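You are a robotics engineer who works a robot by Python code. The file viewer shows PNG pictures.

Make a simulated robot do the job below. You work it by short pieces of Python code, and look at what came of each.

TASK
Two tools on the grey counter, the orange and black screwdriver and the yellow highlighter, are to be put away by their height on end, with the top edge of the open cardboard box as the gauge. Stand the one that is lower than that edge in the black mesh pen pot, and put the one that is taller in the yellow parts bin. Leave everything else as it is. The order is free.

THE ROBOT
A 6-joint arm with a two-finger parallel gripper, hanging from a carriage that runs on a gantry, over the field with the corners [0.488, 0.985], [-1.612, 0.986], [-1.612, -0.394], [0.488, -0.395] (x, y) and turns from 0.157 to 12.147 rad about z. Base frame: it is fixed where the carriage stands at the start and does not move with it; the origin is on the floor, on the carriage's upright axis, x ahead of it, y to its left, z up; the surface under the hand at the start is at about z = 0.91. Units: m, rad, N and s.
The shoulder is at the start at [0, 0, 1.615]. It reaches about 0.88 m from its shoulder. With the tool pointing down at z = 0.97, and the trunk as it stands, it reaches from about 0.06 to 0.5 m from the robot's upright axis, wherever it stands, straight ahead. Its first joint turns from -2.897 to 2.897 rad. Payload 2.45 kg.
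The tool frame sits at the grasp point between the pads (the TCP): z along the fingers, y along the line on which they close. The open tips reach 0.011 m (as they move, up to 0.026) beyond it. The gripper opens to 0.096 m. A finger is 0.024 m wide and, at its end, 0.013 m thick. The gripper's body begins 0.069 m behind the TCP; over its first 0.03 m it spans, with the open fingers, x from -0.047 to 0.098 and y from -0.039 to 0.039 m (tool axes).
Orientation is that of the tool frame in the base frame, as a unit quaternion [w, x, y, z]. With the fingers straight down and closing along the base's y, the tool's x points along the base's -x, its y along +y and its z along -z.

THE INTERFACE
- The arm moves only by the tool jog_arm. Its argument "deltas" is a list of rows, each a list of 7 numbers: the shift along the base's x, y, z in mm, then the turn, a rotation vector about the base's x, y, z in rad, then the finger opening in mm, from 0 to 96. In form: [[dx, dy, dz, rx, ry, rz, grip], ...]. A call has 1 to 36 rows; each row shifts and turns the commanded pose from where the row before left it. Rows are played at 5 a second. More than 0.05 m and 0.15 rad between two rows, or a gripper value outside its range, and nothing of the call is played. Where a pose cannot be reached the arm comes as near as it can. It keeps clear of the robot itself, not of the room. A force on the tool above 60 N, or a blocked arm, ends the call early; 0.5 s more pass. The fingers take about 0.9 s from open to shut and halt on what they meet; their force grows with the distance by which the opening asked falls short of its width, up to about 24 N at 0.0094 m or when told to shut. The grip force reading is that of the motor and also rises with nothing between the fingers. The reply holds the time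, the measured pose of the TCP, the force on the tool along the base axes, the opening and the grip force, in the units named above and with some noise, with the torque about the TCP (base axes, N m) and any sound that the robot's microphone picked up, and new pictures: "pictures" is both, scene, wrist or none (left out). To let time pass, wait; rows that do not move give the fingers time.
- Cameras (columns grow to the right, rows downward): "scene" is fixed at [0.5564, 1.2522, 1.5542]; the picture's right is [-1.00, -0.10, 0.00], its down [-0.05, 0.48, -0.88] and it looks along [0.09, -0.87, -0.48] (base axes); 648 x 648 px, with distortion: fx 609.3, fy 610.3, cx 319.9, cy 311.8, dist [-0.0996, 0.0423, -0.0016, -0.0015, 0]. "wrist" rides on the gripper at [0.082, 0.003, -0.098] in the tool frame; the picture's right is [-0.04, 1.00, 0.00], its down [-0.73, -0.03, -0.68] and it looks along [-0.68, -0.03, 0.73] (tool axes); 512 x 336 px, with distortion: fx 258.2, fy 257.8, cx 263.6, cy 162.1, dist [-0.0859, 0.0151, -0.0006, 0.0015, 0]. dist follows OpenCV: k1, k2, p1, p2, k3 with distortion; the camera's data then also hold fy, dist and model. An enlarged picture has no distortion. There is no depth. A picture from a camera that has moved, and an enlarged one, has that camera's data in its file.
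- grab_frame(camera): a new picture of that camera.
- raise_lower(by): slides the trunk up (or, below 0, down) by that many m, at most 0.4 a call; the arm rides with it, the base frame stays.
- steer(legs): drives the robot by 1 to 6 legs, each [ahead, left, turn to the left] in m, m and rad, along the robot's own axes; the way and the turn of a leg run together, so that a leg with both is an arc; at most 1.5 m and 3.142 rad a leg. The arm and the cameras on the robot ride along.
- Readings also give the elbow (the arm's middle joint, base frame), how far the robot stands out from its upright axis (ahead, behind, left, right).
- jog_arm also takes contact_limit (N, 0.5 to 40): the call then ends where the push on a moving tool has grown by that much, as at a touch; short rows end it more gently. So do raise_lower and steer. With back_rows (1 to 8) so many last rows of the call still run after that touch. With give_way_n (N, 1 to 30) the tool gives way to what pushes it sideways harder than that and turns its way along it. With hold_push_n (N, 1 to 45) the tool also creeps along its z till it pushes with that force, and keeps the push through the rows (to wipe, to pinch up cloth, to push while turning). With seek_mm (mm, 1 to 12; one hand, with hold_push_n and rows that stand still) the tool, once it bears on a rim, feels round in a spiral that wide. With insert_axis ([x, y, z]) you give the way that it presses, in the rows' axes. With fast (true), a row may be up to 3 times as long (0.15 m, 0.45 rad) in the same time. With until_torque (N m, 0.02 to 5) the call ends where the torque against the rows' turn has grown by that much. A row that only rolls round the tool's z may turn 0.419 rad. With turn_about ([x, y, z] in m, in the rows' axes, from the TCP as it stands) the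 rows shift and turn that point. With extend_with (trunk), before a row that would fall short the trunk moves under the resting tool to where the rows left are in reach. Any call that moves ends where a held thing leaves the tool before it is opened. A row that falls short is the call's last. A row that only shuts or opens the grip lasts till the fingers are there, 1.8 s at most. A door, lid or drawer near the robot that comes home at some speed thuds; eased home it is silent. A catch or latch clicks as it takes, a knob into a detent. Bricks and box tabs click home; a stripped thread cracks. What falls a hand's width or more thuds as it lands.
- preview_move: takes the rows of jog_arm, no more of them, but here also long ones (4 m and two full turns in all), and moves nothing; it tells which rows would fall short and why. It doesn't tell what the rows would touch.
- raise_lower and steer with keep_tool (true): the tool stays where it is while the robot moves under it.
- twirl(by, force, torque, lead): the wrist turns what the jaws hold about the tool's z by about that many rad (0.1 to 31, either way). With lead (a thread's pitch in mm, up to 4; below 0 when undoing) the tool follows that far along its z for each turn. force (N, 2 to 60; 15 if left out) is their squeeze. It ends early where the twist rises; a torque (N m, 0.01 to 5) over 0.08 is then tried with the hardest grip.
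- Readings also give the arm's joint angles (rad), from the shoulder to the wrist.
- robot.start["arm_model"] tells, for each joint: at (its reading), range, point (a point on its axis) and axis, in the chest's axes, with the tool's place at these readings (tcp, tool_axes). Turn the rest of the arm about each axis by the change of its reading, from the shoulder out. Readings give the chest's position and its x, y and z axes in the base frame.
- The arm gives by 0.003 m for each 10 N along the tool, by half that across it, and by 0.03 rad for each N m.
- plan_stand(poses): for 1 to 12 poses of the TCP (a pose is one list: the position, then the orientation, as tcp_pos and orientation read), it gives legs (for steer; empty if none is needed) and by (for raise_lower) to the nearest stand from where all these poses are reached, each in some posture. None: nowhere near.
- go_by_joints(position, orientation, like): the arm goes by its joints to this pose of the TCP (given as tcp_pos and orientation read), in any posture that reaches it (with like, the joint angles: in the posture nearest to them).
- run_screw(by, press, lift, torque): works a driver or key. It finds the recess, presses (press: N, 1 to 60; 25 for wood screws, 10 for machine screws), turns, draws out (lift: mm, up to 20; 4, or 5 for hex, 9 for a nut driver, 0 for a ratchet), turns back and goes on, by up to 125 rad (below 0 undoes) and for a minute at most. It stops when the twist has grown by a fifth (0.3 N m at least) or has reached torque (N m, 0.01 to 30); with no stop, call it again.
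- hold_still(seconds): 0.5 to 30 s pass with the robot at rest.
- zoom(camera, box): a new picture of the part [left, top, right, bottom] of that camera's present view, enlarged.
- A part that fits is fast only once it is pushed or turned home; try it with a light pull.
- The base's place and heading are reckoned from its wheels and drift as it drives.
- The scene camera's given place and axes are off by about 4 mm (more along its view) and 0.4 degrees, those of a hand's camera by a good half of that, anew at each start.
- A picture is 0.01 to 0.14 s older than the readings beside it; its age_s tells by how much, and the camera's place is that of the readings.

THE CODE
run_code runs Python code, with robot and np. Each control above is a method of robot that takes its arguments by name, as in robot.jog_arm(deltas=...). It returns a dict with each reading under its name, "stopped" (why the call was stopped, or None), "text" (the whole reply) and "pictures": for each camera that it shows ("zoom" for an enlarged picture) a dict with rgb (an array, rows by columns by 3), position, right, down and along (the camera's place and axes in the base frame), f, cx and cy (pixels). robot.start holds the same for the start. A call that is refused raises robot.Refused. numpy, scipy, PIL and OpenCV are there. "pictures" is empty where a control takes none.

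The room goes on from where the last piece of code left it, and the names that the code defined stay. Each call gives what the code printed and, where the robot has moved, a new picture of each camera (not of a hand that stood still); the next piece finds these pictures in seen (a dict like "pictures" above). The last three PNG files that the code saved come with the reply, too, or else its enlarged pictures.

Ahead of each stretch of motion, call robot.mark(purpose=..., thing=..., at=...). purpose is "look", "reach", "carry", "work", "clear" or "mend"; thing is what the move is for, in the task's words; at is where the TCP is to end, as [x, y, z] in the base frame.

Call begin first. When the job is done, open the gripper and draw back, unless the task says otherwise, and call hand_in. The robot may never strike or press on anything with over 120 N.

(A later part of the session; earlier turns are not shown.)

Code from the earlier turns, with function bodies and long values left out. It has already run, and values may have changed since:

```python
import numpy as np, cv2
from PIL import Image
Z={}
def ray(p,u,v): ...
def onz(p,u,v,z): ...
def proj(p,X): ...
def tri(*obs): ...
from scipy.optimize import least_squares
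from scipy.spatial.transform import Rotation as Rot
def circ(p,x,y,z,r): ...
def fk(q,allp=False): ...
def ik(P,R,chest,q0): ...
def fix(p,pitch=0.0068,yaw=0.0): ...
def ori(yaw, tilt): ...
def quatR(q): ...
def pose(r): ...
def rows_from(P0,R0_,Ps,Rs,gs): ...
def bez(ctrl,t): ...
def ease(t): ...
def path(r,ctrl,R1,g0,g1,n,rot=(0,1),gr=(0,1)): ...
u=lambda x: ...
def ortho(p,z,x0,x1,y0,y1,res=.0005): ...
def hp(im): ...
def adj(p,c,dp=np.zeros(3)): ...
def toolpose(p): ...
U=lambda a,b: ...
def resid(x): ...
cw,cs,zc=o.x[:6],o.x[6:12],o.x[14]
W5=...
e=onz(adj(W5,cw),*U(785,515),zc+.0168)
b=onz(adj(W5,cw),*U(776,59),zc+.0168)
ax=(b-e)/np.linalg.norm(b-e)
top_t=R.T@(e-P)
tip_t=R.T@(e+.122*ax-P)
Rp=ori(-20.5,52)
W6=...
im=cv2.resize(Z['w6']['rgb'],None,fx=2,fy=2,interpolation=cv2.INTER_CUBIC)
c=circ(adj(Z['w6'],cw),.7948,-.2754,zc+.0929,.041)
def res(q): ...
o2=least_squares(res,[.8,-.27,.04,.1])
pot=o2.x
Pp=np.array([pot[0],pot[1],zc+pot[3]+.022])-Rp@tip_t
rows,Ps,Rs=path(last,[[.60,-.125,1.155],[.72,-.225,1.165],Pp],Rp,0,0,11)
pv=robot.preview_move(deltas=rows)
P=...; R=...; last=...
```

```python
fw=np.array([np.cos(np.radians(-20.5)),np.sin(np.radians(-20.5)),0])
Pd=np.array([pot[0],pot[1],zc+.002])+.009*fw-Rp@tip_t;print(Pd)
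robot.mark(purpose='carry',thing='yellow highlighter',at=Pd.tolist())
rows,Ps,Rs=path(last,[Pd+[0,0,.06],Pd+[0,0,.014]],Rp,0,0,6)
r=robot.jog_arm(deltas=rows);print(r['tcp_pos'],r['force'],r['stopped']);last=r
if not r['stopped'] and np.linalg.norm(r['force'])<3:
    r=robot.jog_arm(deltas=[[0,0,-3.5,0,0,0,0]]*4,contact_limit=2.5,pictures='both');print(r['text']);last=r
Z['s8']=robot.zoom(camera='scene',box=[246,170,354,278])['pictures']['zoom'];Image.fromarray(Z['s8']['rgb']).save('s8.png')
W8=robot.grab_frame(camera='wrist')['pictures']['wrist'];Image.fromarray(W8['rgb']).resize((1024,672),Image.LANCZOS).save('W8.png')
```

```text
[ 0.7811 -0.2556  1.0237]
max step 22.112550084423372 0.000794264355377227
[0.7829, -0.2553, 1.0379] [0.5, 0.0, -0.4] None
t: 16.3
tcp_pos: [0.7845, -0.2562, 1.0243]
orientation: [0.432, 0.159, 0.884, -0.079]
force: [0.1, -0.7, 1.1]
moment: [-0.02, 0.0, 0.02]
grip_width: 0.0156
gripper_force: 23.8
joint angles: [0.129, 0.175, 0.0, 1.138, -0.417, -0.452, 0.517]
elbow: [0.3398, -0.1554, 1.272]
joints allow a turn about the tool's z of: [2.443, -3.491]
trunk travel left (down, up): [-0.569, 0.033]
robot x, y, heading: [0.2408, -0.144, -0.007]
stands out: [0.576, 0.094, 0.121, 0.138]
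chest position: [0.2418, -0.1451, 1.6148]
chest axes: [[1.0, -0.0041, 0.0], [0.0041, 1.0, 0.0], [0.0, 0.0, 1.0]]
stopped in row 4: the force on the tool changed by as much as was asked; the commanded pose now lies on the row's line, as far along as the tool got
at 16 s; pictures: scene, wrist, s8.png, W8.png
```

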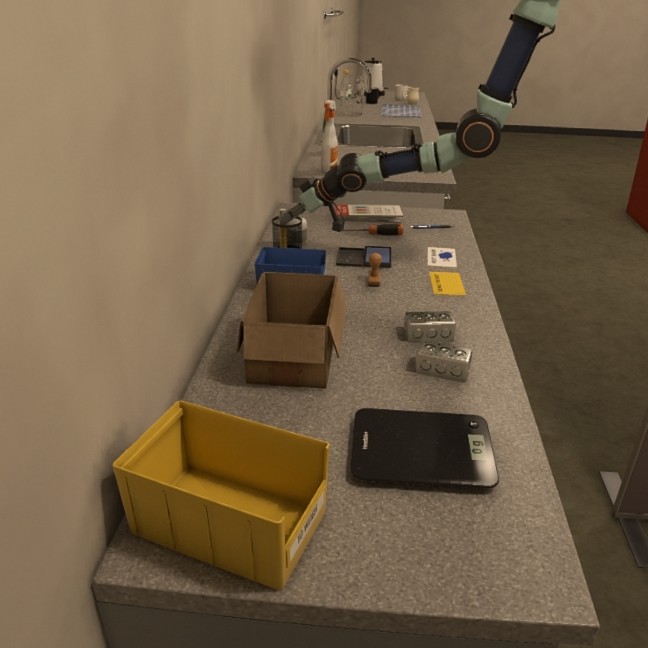

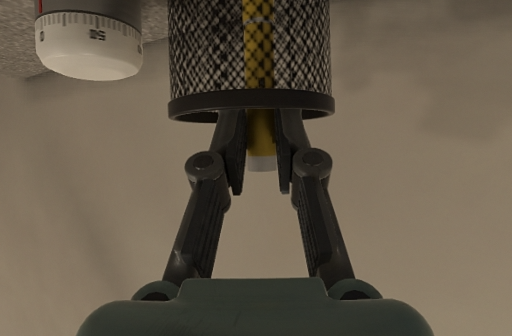

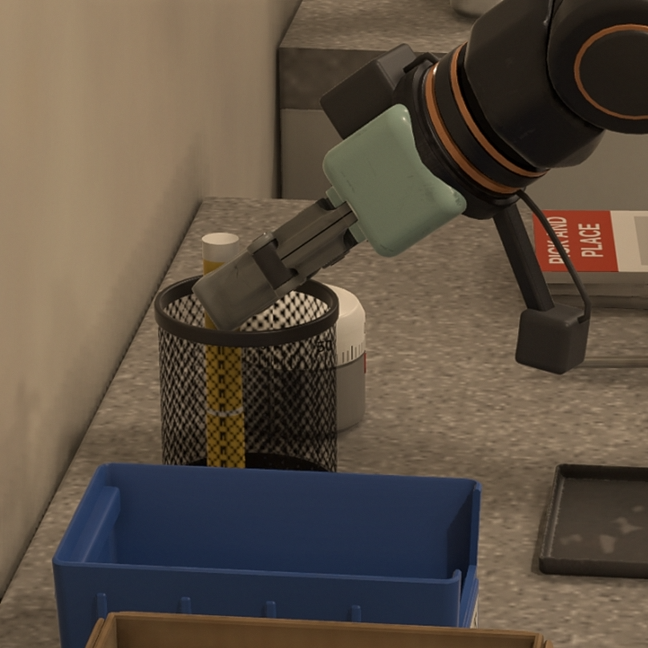

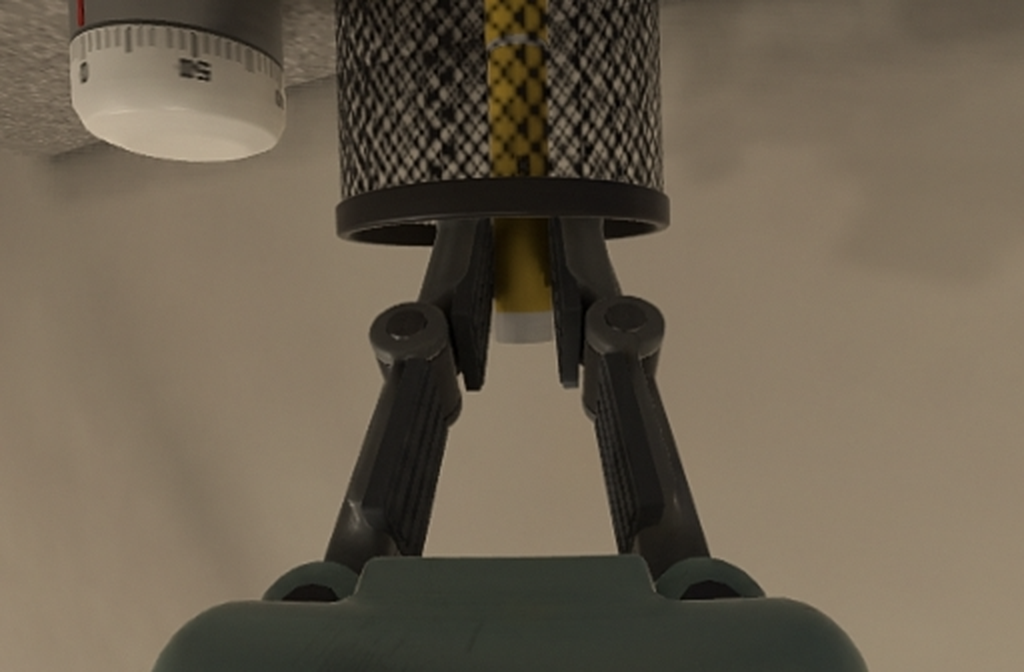

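```python
P,R=pose(last)
up=[[*(-5*fw[:2]),10,0,0,0,25],[*(-10*fw[:2]),18,0,0,0,25],[*(-14*fw[:2]),18,0,0,0,25]]
up=[[float(x) for x in r_] for r_ in up]
P1=P+np.array(up)[:,:3].sum(0)/1000
robot.mark(purpose='clear',thing='yellow highlighter',at=P1.tolist())
r=robot.jog_arm(deltas=[[0,0,0,0,0,0,25]]+up,pictures='scene');print(r['text']);last=r
if not r['stopped']:
    rows,Ps,Rs=path(last,[[.70,-.26,1.11],[.54,-.43,1.09],[.533,-.441,1.0]],ori(1,0),25,62,12,gr=(.2,.9))
    pv=robot.preview_move(deltas=rows);print(pv['text'])
    if 'every row' in pv['text']:
        robot.mark(purpose='reach',thing='orange and black screwdriver',at=[.533,-.441,.939])
        r=robot.jog_arm(deltas=rows,pictures='both');print(r['text']);last=r
Z['s9']=robot.zoom(camera='scene',box=[260,150,430,290])['pictures']['zoom'];Image.fromarray(Z['s9']['rgb']).save('s9.png')
W9=robot.grab_frame(camera='wrist')['pictures']['wrist'];Image.fromarray(W9['rgb']).resize((1536,1008),Image.LANCZOS).save('W9.png')
```

```text
t: 17.8
tcp_pos: [0.755, -0.2454, 1.0692]
orientation: [0.43, 0.16, 0.885, -0.079]
force: [0.4, 0.8, 0.7]
moment: [0.01, 0.01, -0.02]
grip_width: 0.0249
gripper_force: 0.1
joint angles: [0.106, 0.044, 0.0, 1.461, -0.328, -0.639, 0.419]
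elbow: [0.2914, -0.1519, 1.2632]
joints allow a turn about the tool's z of: [2.618, -3.316]
trunk travel left (down, up): [-0.569, 0.033]
robot x, y, heading: [0.2408, -0.144, -0.007]
stands out: [0.549, 0.094, 0.121, 0.131]
chest position: [0.2418, -0.1451, 1.6148]
chest axes: [[1.0, -0.0041, 0.0], [0.0041, 1.0, 0.0], [0.0, 0.0, 1.0]]
max step 41.51542476884709 0.10096357750771028
every row is in reach
t: 20.8
tcp_pos: [0.5338, -0.4419, 1.004]
orientation: [0.0, -0.01, 1.0, 0.003]
force: [0.1, 0.6, 0.4]
moment: [0.02, 0.02, 0.02]
grip_width: 0.0623
gripper_force: 0.1
joint angles: [0.792, 0.23, 0.0, 1.283, 0.003, -1.517, -0.815]
elbow: [0.3208, -0.2268, 1.2789]
joints allow a turn about the tool's z of: [3.665, -2.094]
trunk travel left (down, up): [-0.569, 0.033]
robot x, y, heading: [0.2408, -0.144, -0.007]
stands out: [0.347, 0.097, 0.121, 0.35]
chest position: [0.2418, -0.1452, 1.6148]
chest axes: [[1.0, -0.0041, 0.0001], [0.0041, 1.0, -0.0001], [-0.0001, 0.0001, 1.0]]
at 21 s; pictures: scene, wrist, s9.png, W9.png
```

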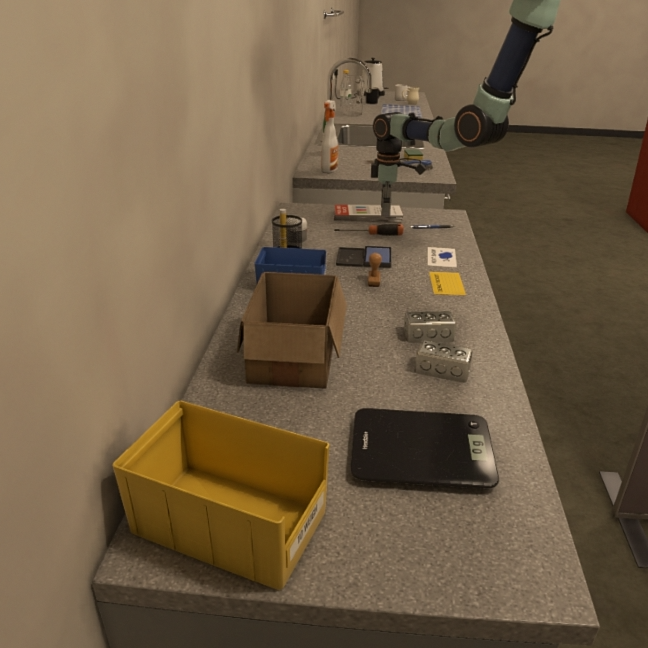

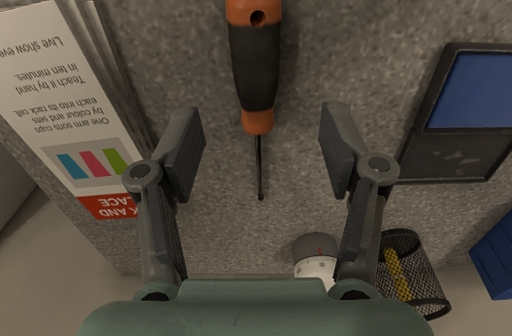

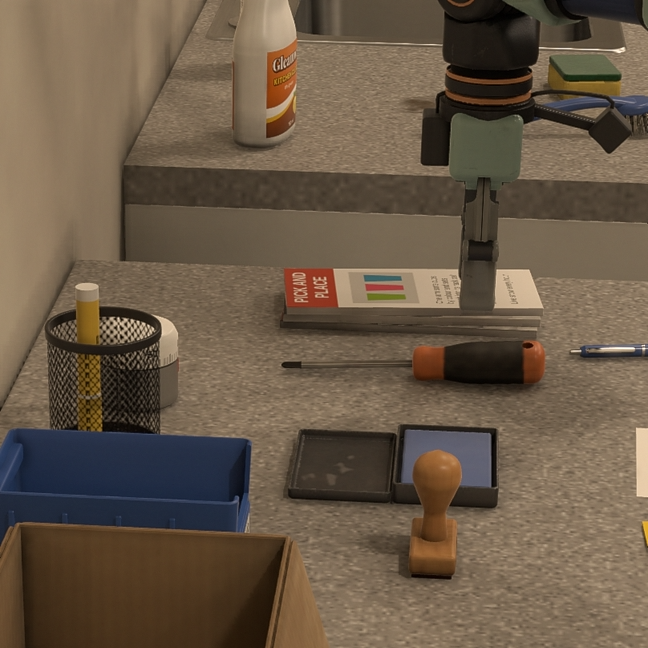

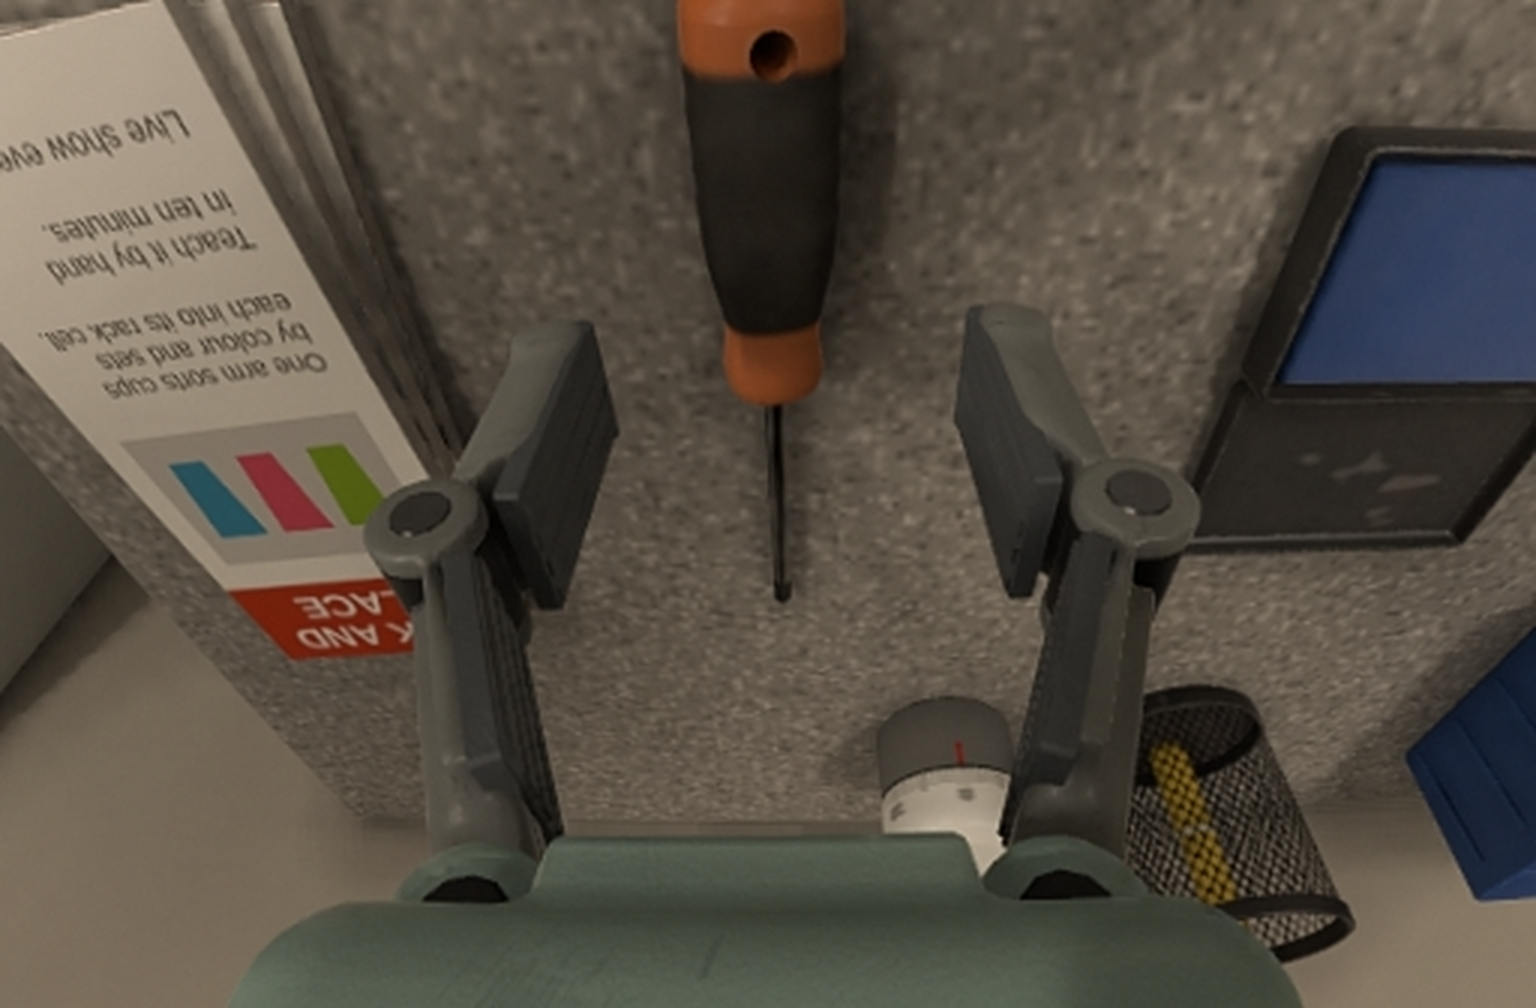

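```python
w=adj(W9,cw)
tip=onz(w,*U(783,600),.917);h=onz(w,*U(762,100),zc+.016);n=onz(w,*U(773,355),zc+.0135)
print(tip,h,n,np.degrees(np.arctan2(*(tip-h)[[1,0]])),'width',np.linalg.norm(onz(w,*U(688,130),zc+.016)-onz(w,*U(840,130),zc+.016)))
Z['bin2']=robot.zoom(camera='scene',box=[100,380,340,620])['pictures']['zoom']
Image.fromarray(Z['bin2']['rgb']).resize((1296,1296),Image.LANCZOS).save('bin2.png')
pb=adj(Z['bin2'],cs)
for hh in (.115,.12,.125):
    C=np.array([onz(pb,*uv,zc+hh) for uv in [(44,226),(491,379),(617,163),(225,53)]]);print(hh,C,[np.linalg.norm(C[i]-C[i-1]) for i in range(4)],C.mean(0),np.degrees(np.arctan2(*(C[0]-C[1]+C[3]-C[2])[[1,0]])))
print(onz(pb,487,558,zc),onz(pb,93,407,zc),'inner back',onz(pb,248,232,zc+.003))
```

```text
[ 0.6766 -0.4461  0.917 ] [ 0.5034 -0.4451  0.9256] [ 0.5678 -0.4453  0.9231] -0.32781150413587423 width 0.03221744229511416
0.115 [[0.875  0.706  1.0246]
 [0.6449 0.7771 1.0246]
 [0.6026 0.6314 1.0246]
 [0.83   0.5614 1.0246]] [np.float64(0.1513964035183235), np.float64(0.24085624911389142), np.float64(0.1517637107539627), np.float64(0.237834562451142)] [0.7381 0.669  1.0246] -17.14150235162755
0.12 [[0.872  0.7111 1.0296]
 [0.6441 0.7816 1.0296]
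 [0.6022 0.6372 1.0296]
 [0.8274 0.5679 1.0296]] [np.float64(0.1499812175307896), np.float64(0.23860483243004188), np.float64(0.15034509134237828), np.float64(0.23561139114515137)] [0.7364 0.6745 1.0296] -17.141502351627558
0.125 [[0.869  0.7163 1.0346]
 [0.6432 0.7861 1.0346]
 [0.6018 0.643  1.0346]
 [0.8248 0.5744 1.0346]] [np.float64(0.14856603154325557), np.float64(0.23635341574619234), np.float64(0.1489264719307939), np.float64(0.23338821983916067)] [0.7347 0.6799 1.0346] -17.14150235162755
[0.6495 0.7795 0.9096] [0.865  0.7134 0.9096] inner back [0.8216 0.5834 0.9126]
at 21 s; pictures: bin2.png
```

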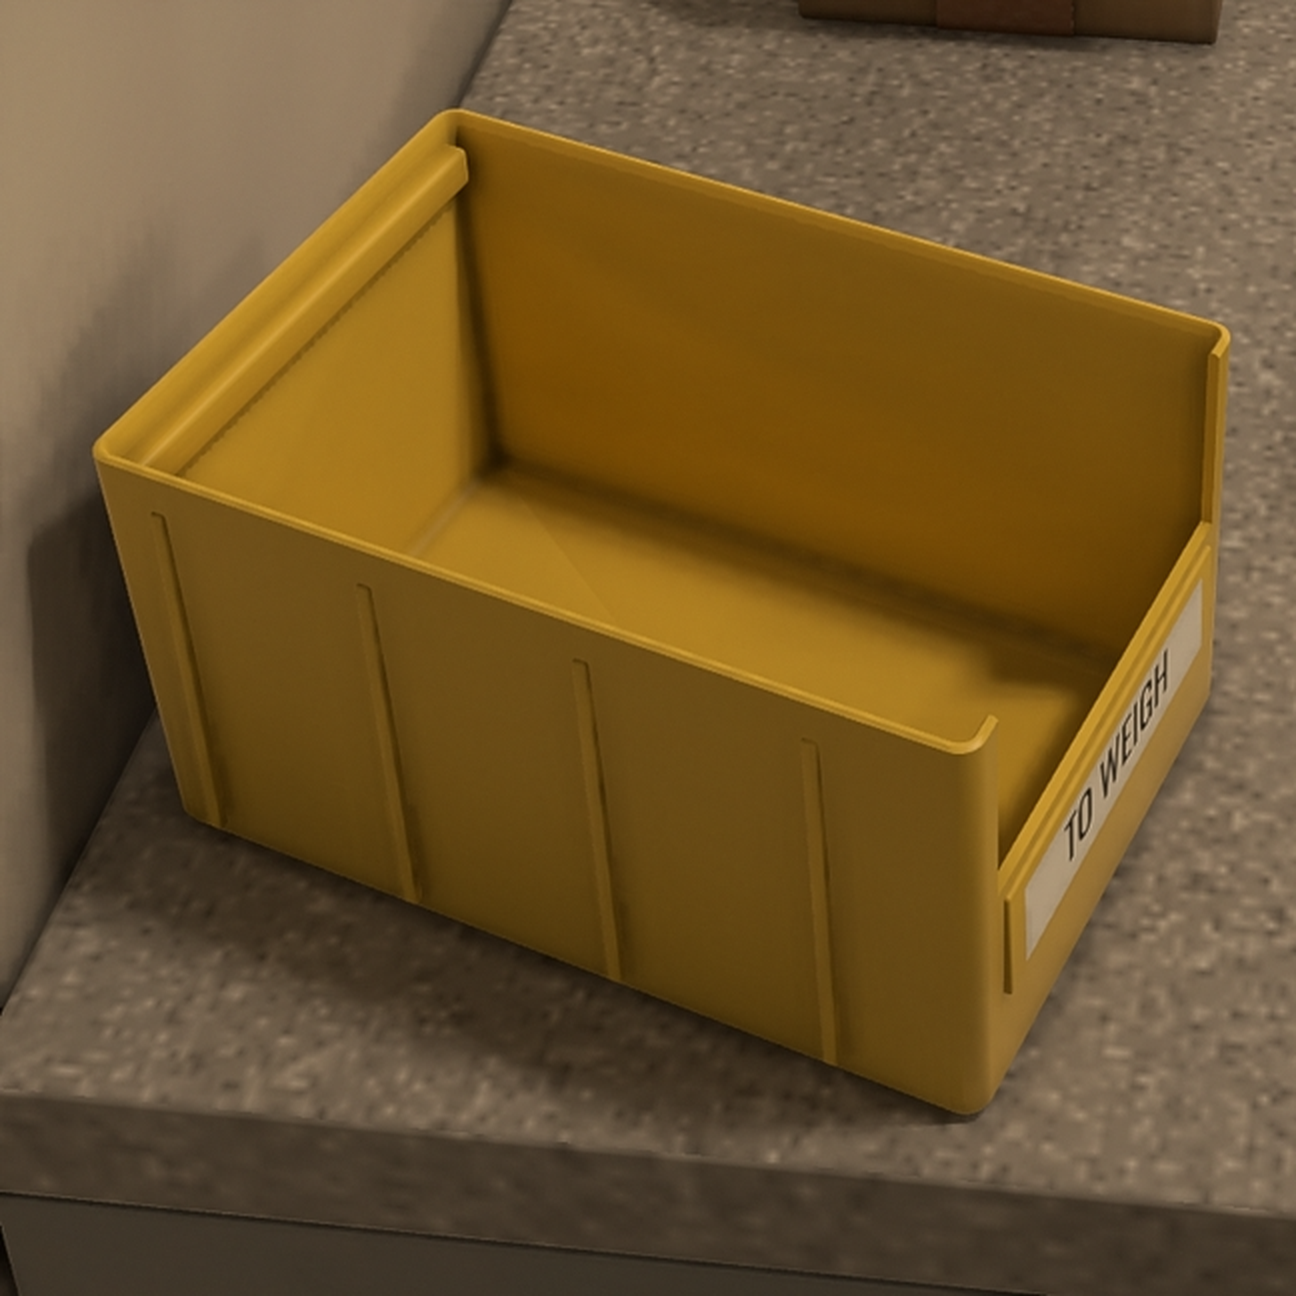

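```python
def now():
    ps=[toolpose(robot.grab_frame(camera='wrist')['pictures']['wrist']) for _ in range(2)]
    P=np.mean([p[0] for p in ps],0);q=Rot.from_matrix(ps[-1][1]).as_quat()
    return dict(tcp_pos=P,orientation=[q[3],*q[:3]])
cur=now();print(cur)
G=np.array([.528,-.4452,.939])
robot.mark(purpose='reach',thing='orange and black screwdriver',at=G.tolist())
rows,Ps,Rs=path(cur,[G+[0,0,.025],G],ori(-.3,0),62,56,5)
r=robot.jog_arm(deltas=rows,pictures='wrist');print(r['text']);last=r
W10=r['pictures']['wrist'];Image.fromarray(W10['rgb']).save('W10.png')
c=proj(adj(W10,cw),[.486,-.4452,.935]).astype(int);px=W10['rgb'][max(c[1]-6,0):c[1]+6,c[0]-25:c[0]+25].reshape(-1,3).mean(0);print(c,px)
if not r['stopped'] and px[0]>1.6*px[2]:
    r=robot.jog_arm(deltas=[[0,0,0,0,0,0,0]],pictures='wrist');print(r['text']);last=r
    W11=r['pictures']['wrist'];Image.fromarray(W11['rgb']).resize((1536,1008),Image.LANCZOS).save('W11.png')
```

```text
{'tcp_pos': array([ 0.5336, -0.4417,  1.0034]), 'orientation': [np.float64(0.00012080050555545473), np.float64(-0.009132205695414255), np.float64(0.9999555510749677), np.float64(0.0023418156913665687)]}
max step 16.094029853647 0.00594309041474713
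t: 22.4
tcp_pos: [0.5272, -0.4432, 0.9371]
orientation: [0.001, 0.001, 1.0, 0.0]
force: [0.3, -0.3, 0.0]
moment: [-0.03, 0.01, -0.02]
grip_width: 0.0554
gripper_force: 0.1
joint angles: [0.805, 0.286, 0.0, 0.977, 0.0, -1.262, -0.806]
elbow: [0.3366, -0.2399, 1.2838]
joints allow a turn about the tool's z of: [3.665, -2.094]
trunk travel left (down, up): [-0.569, 0.033]
robot x, y, heading: [0.2408, -0.144, -0.007]
stands out: [0.34, 0.097, 0.121, 0.351]
chest position: [0.2418, -0.1451, 1.6148]
chest axes: [[1.0, -0.0041, 0.0], [0.0041, 1.0, 0.0], [0.0, 0.0, 1.0]]
[248  62] [137.4467  73.8483  41.0467]
t: 23.3
tcp_pos: [0.5271, -0.4433, 0.9389]
orientation: [0.001, 0.001, 1.0, 0.0]
force: [-1.3, 0.9, 1.3]
mean force: [0.14, -0.12, 0.23]
moment: [0.01, -0.07, 0.06]
grip_width: 0.0332
gripper_force: 24.2
joint angles: [0.805, 0.284, 0.0, 0.981, 0.0, -1.264, -0.806]
elbow: [0.3349, -0.24, 1.2864]
joints allow a turn about the tool's z of: [3.665, -2.094]
trunk travel left (down, up): [-0.569, 0.033]
robot x, y, heading: [0.2408, -0.144, -0.007]
stands out: [0.34, 0.097, 0.121, 0.35]
chest position: [0.2418, -0.1451, 1.6148]
chest axes: [[1.0, -0.0041, 0.0], [0.0041, 1.0, 0.0001], [0.0, -0.0001, 1.0]]
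at 23 s; pictures: scene, wrist, W10.png, W11.png
```

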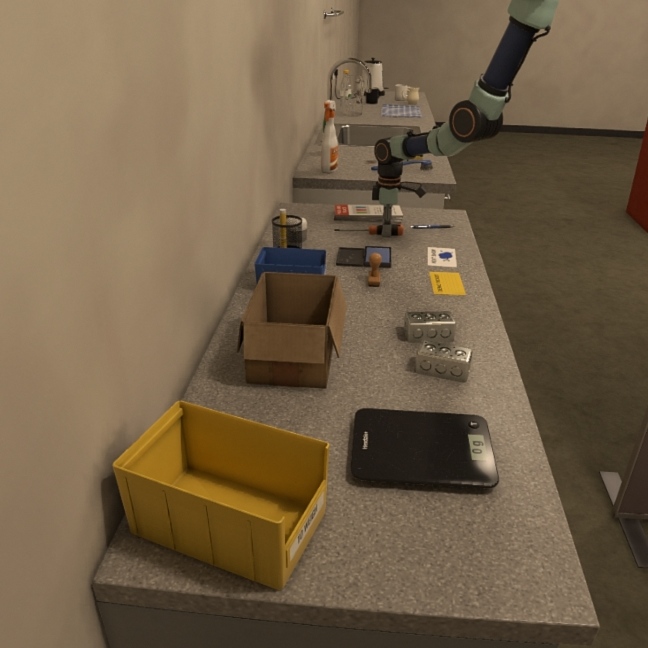

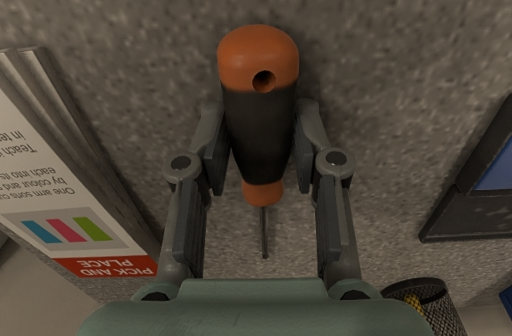

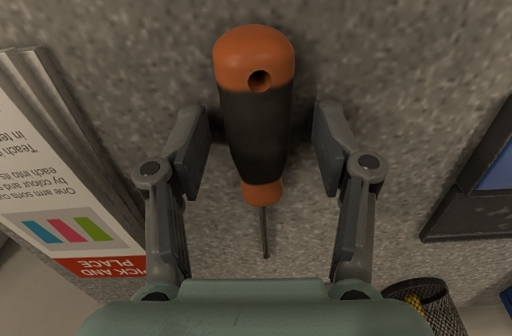

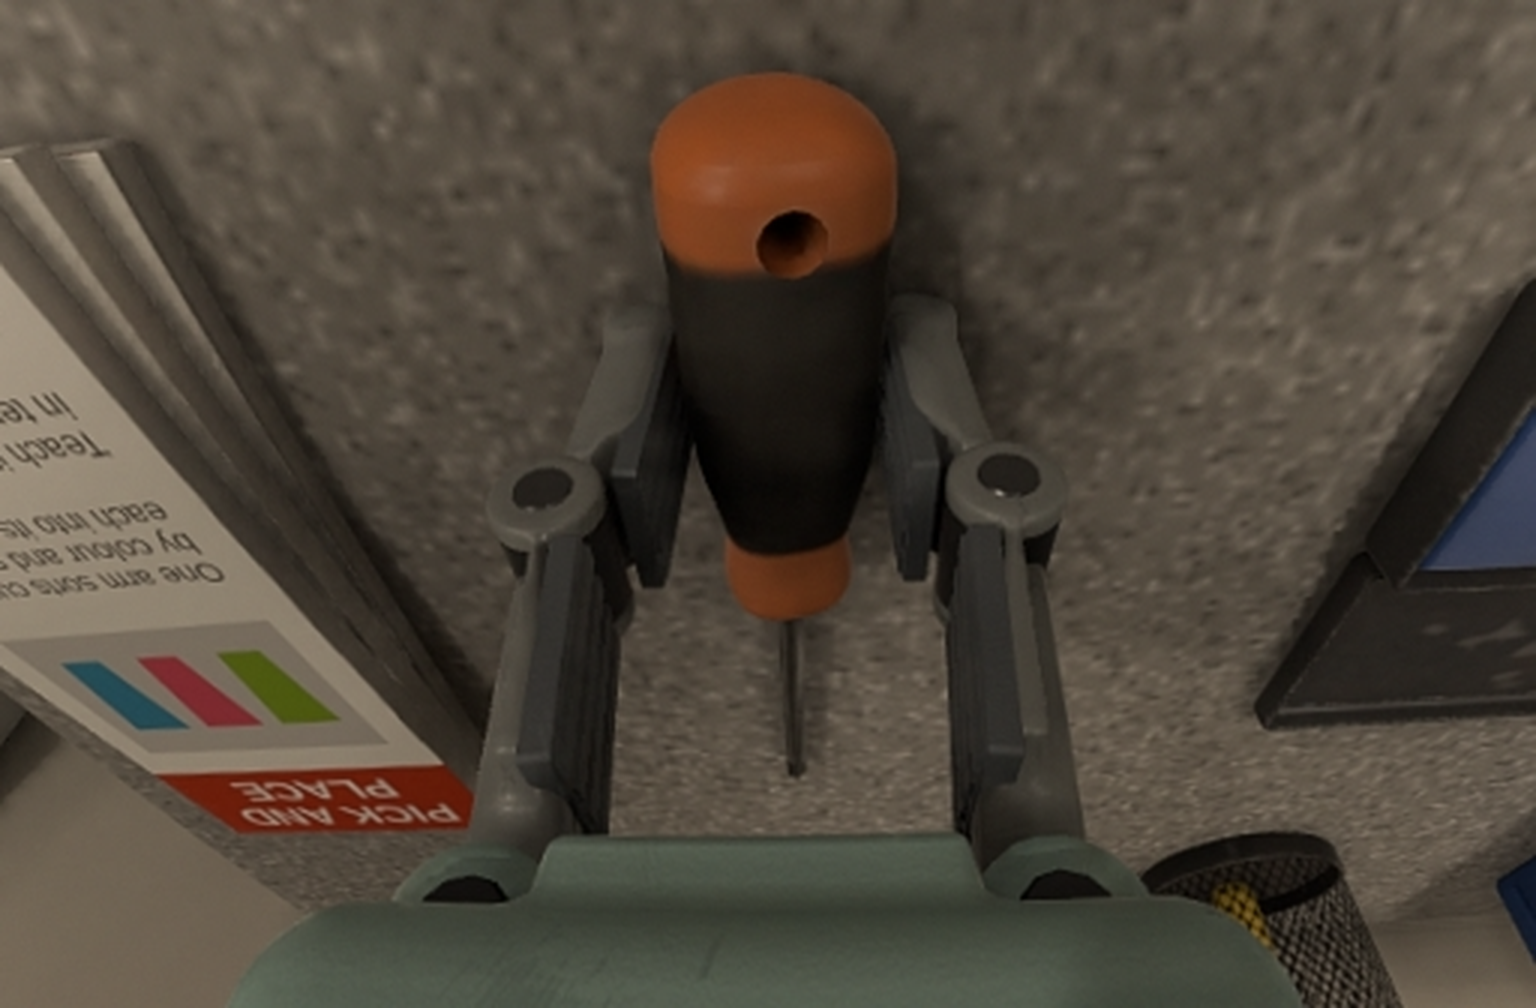

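```python
robot.mark(purpose='carry',thing='orange and black screwdriver',at=[.688,.692,.942])
rows,Ps,Rs=path(last,[[.527,-.44,1.09],[.56,-.29,1.11]],ori(-17,0),0,0,9,rot=(.15,1))
pv=robot.preview_move(deltas=rows);print(pv['text'])
if 'every row' in pv['text']:
    r=robot.jog_arm(deltas=rows,pictures='both');print(r['text']);last=r
    Z['s12']=robot.zoom(camera='scene',box=[270,120,440,290])['pictures']['zoom'];Image.fromarray(Z['s12']['rgb']).save('s12.png')
```

```text
max step 32.2215288546155 0.04778250584852411
every row is in reach
t: 25.6
tcp_pos: [0.5618, -0.2914, 1.1098]
orientation: [0.0, 0.148, 0.989, 0.001]
force: [0.5, 0.3, -0.7]
moment: [0.02, 0.02, 0.0]
grip_width: 0.0332
gripper_force: 23.5
joint angles: [0.428, 0.051, 0.0, 1.862, 0.002, -1.915, -0.134]
elbow: [0.2901, -0.1686, 1.2668]
joints allow a turn about the tool's z of: [3.142, -2.793]
trunk travel left (down, up): [-0.569, 0.033]
robot x, y, heading: [0.2408, -0.144, -0.007]
stands out: [0.371, 0.094, 0.121, 0.196]
chest position: [0.2418, -0.1452, 1.6148]
chest axes: [[1.0, -0.0042, 0.0], [0.0042, 1.0, 0.0], [0.0, 0.0, 1.0]]
at 26 s; pictures: scene, wrist, s12.png
```

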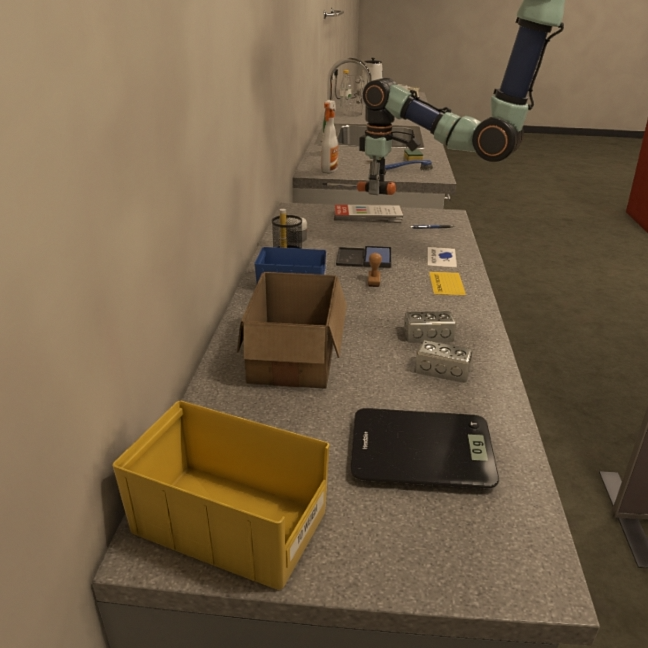

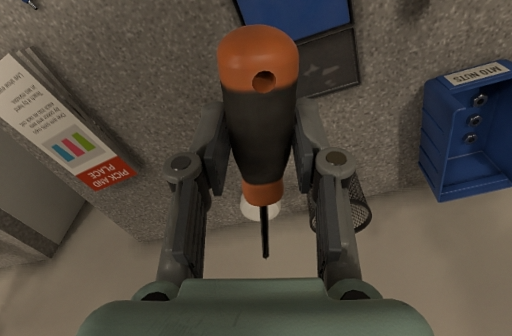

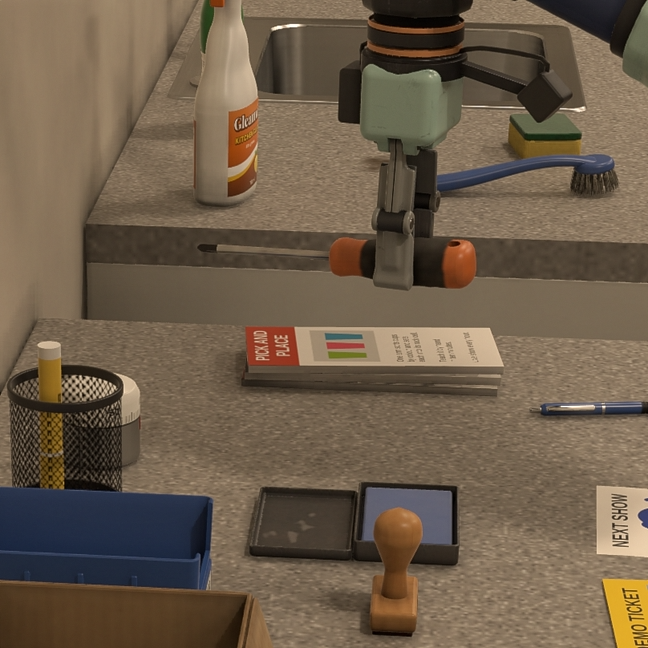

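```python
robot.mark(purpose='carry',thing='orange and black screwdriver',at=[.688,.692,.942])
r=robot.steer(legs=[[0.115,0.985,0]]);print(r['text']);last=r
Z['s13']=robot.zoom(camera='scene',box=[60,270,400,610])['pictures']['zoom'];Image.fromarray(Z['s13']['rgb']).resize((1296,1296),Image.LANCZOS).save('s13.png')
W13=robot.grab_frame(camera='wrist')['pictures']['wrist'];Image.fromarray(W13['rgb']).resize((1536,1008),Image.LANCZOS).save('W13.png')
```

```text
t: 30.6
tcp_pos: [0.6695, 0.6824, 1.1092]
orientation: [0.001, 0.132, 0.991, -0.004]
force: [0.6, -0.1, -0.8]
moment: [0.02, 0.03, 0.0]
grip_width: 0.0332
gripper_force: 24.0
joint angles: [0.422, 0.049, 0.0, 1.866, -0.005, -1.911, -0.133]
elbow: [0.3941, 0.7971, 1.2638]
trunk travel left (down, up): [-0.569, 0.033]
robot x, y, heading: [0.343, 0.8207, 0.029]
stands out: [0.371, 0.094, 0.121, 0.195]
chest position: [0.3444, 0.819, 1.615]
chest axes: [[0.9996, 0.0288, -0.0001], [-0.0288, 0.9996, -0.0001], [0.0001, 0.0001, 1.0]]
at 31 s; pictures: scene, wrist, s13.png, W13.png
```

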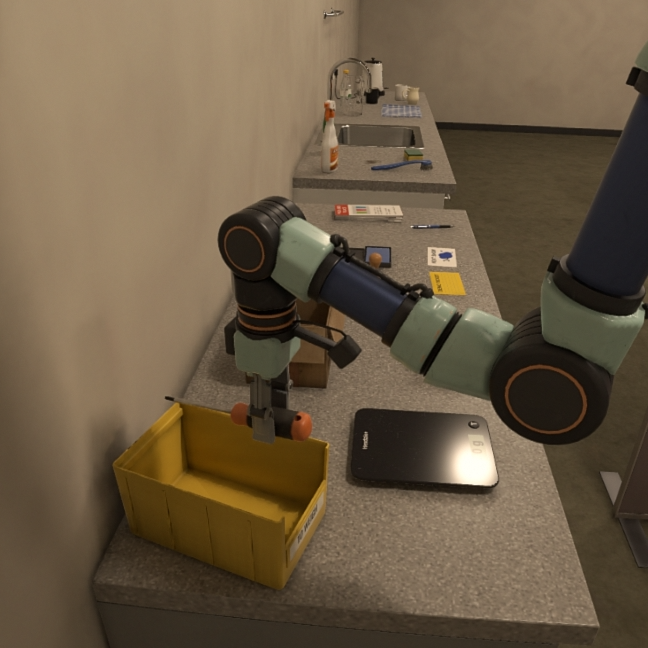

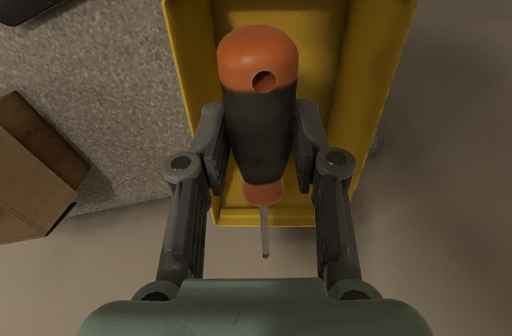

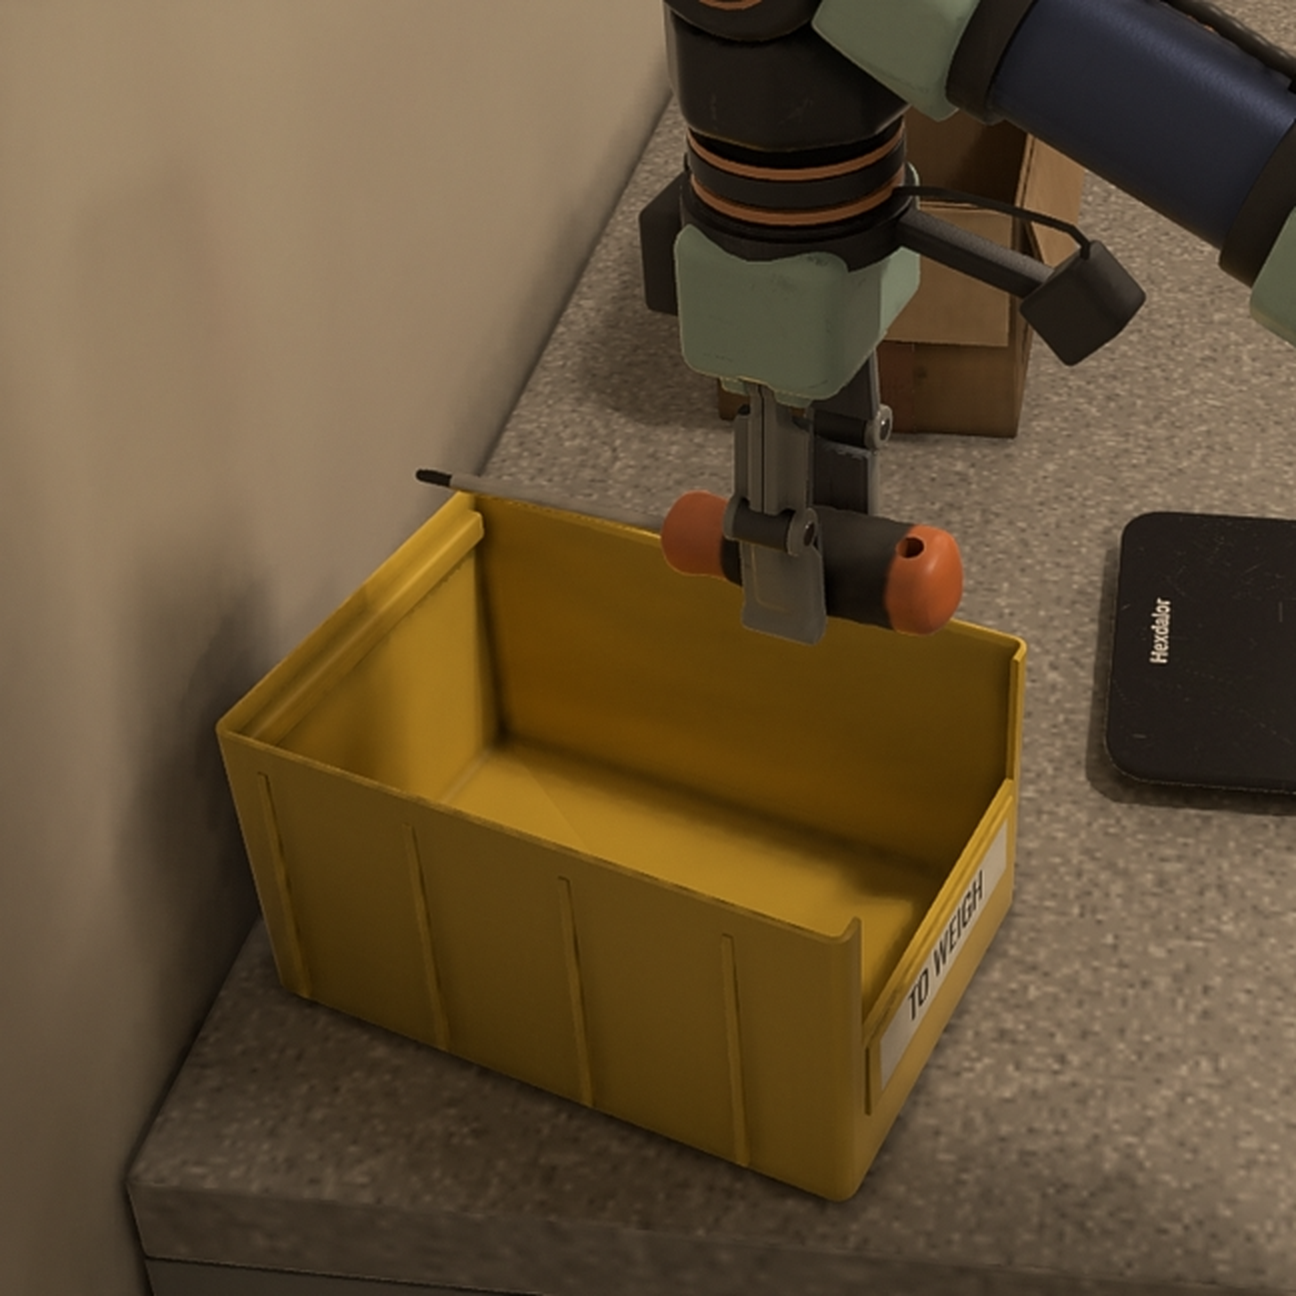

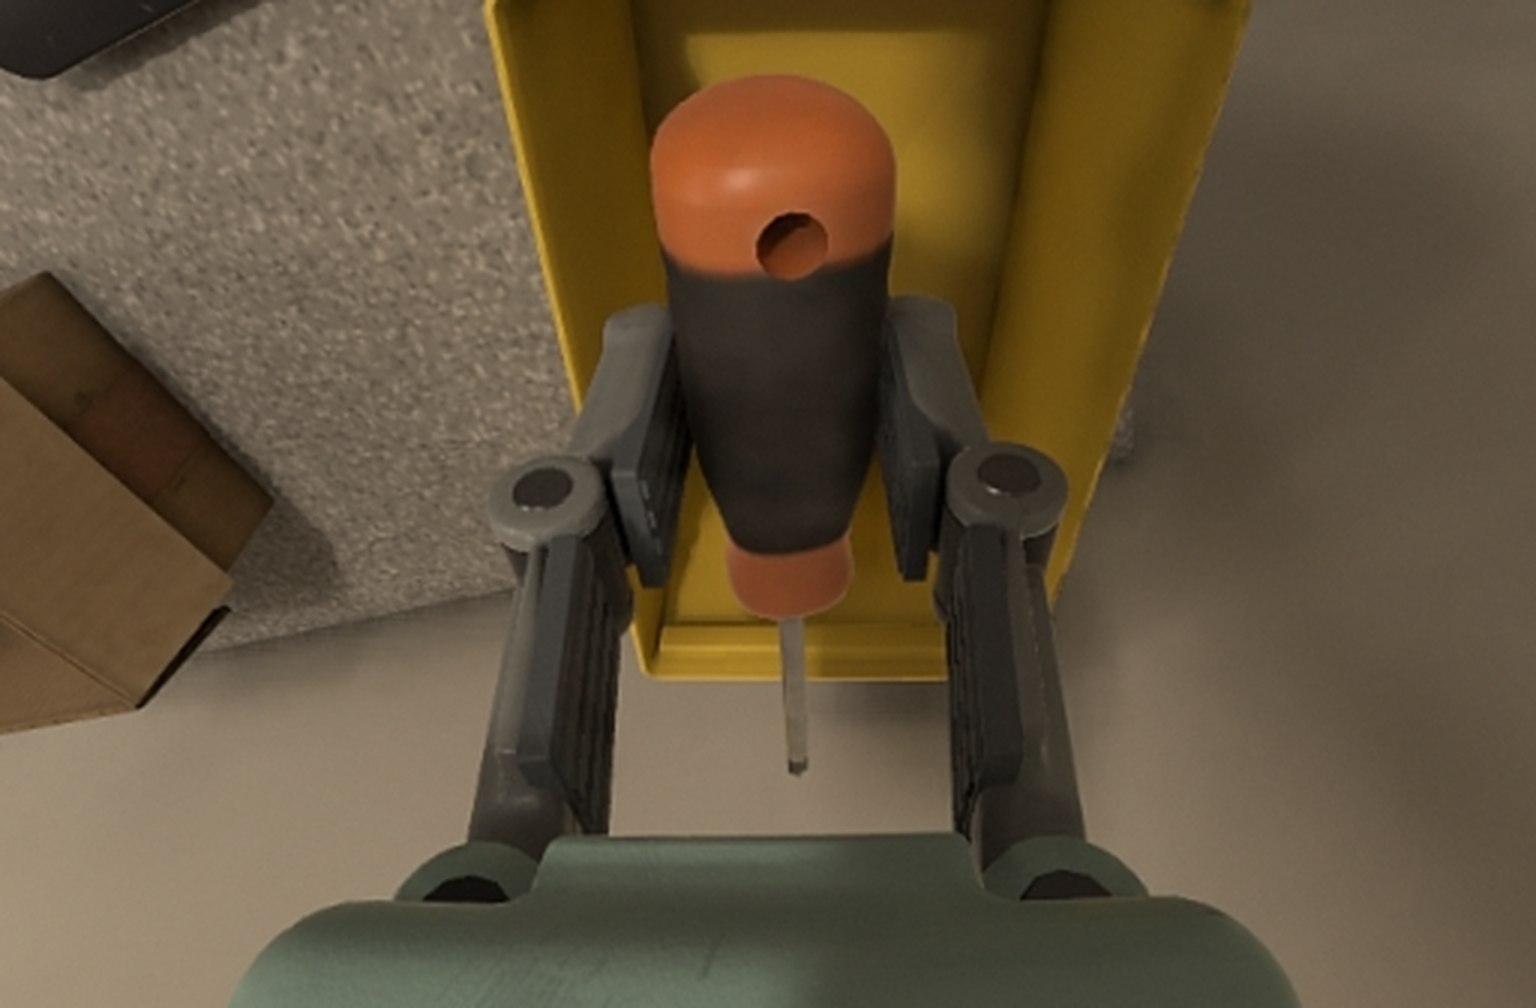

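```python
w=adj(W13,cw);cur=now();P,R=pose(cur);print(P)
for zt in (1.030,1.0346):
    L0,L1,L2=[onz(w,*U(*uv),zt) for uv in [(485,10),(573,400),(645,680)]]
    R0_,R1_=[onz(w,*U(*uv),zt) for uv in [(1251,5),(1060,590)]]
    B0,B1=[onz(w,*U(*uv),zt) for uv in [(660,680),(940,682)]]
    print(zt,L0,L2,R0_,R1_,B0,B1)
    d=(L2-L0)/np.linalg.norm(L2-L0)+(R1_-R0_)/np.linalg.norm(R1_-R0_);d/=np.linalg.norm(d);nn=np.array([-d[1],d[0],0])
    print('yaw',np.degrees(np.arctan2(d[1],d[0])),'lat',[(x-P)@nn for x in (L0,L1,L2,R0_,R1_)],'along',[(x-P)@d for x in (L0,R0_,B0,B1)])
ps=adj(Z['s13'],cs)
tipS=onz(ps,208,237,P[2]-.0205);butS=onz(ps,474,293,P[2]-.012);print('scene tip,butt',tipS,butS,np.linalg.norm(tipS-butS))
print('odom tip',onz(w,*U(798,775),P[2]-.0205),'hole',onz(w,*U(792,245),P[2]+.004),onz(ps,455,273,P[2]+.004))
Cc=np.array([.735,.679,0]);print('scene rel',(tipS-Cc)@d,(butS-Cc)@d,(tipS-Cc)@nn,(butS-Cc)@nn)
```

```text
[0.6698 0.6823 1.1096]
1.03 [0.6062 0.6398 1.03  ] [0.8297 0.5717 1.03  ] [0.65  0.785 1.03 ] [0.8212 0.7332 1.03  ] [0.8313 0.5775 1.03  ] [0.8651 0.6834 1.03  ]
yaw -16.88669940923437 lat [np.float64(-0.05918422869483175), np.float64(-0.059744090842267956), np.float64(-0.059388081775227454), np.float64(0.09252573582378787), np.float64(0.09268179625596158)] along [np.float64(-0.048497731386401496), np.float64(-0.04875426509961082), np.float64(0.18502139395234235), np.float64(0.18660384490454957)]
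1.0346 [0.6059 0.6416 1.0346] [0.8234 0.5754 1.0346] [0.6486 0.7829 1.0346] [0.8151 0.7325 1.0346] [0.825  0.581  1.0346] [0.8579 0.684  1.0346]
yaw -16.886699409234367 lat [np.float64(-0.05750997622748792), np.float64(-0.05805482038319739), np.float64(-0.05770836106201483), np.float64(0.09013045259837708), np.float64(0.0902823267959751)] along [np.float64(-0.04928134595638334), np.float64(-0.04953099829495374), np.float64(0.17797375830423165), np.float64(0.17951376088693016)]
scene tip,butt [0.8172 0.6423 1.0891] [0.6243 0.6937 1.0976] 0.19988828541641404
odom tip [0.8108 0.6413 1.0891] hole [0.6357 0.6949 1.1136] [0.6361 0.6949 1.1136]
scene rel 0.08935901369835275 -0.11022914965514573 -0.011237690955882161 -0.018139987377437022
at 31 s; pictures: none, as the robot has not moved
```

```python
Pd=P+.0135*d+.016*nn;Pd[2]=.942
robot.mark(purpose='carry',thing='orange and black screwdriver',at=Pd.tolist())
c1=P+.007*d+.017*nn;c1[2]=1.07
c2=P+.0135*d+.016*nn;c2[2]=1.01
rows,Ps,Rs=path(cur,[c1,c2,Pd+[0,0,.011]],ori(-16.5,0),0,0,8,rot=(0,.5))
pv=robot.preview_move(deltas=rows+[[0,0,-15,0,0,0,0]]);print(pv['text'])
if 'every row' in pv['text']:
    r=robot.jog_arm(deltas=rows);print(r['tcp_pos'],r['force'],r['moment'],r['stopped']);last=r
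    if not r['stopped'] and np.linalg.norm(r['force'])<3:
        r=robot.jog_arm(deltas=[[0,0,-3.5,0,0,0,0]]*4,contact_limit=2.5,pictures='both');print(r['text']);last=r
Z['s14']=robot.zoom(camera='scene',box=[100,360,360,620])['pictures']['zoom'];Image.fromarray(Z['s14']['rgb']).save('s14.png')
```

```text
max step 25.709379392749266 0.007164376050992025
every row is in reach
[0.6852, 0.6941, 0.9535] [0.0, -0.7, -1.0] [0.04, -0.02, -0.02] None
t: 34.2
tcp_pos: [0.6884, 0.6932, 0.9423]
orientation: [0.002, 0.142, 0.99, -0.002]
force: [0.6, -0.4, -0.3]
moment: [0.02, 0.01, -0.02]
grip_width: 0.0332
gripper_force: 23.9
joint angles: [0.377, 0.113, 0.0, 1.229, -0.002, -1.337, -0.061]
elbow: [0.4139, 0.7952, 1.2674]
joints allow a turn about the tool's z of: [2.967, -2.793]
trunk travel left (down, up): [-0.569, 0.033]
robot x, y, heading: [0.343, 0.8208, 0.029]
stands out: [0.389, 0.094, 0.121, 0.183]
chest position: [0.3445, 0.8192, 1.615]
chest axes: [[0.9996, 0.0288, 0.0001], [-0.0288, 0.9996, 0.0], [-0.0001, 0.0, 1.0]]
stopped in row 4: the force on the tool changed by as much as was asked; the commanded pose now lies on the row's line, as far along as the tool got
at 34 s; pictures: scene, wrist, s14.png
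```

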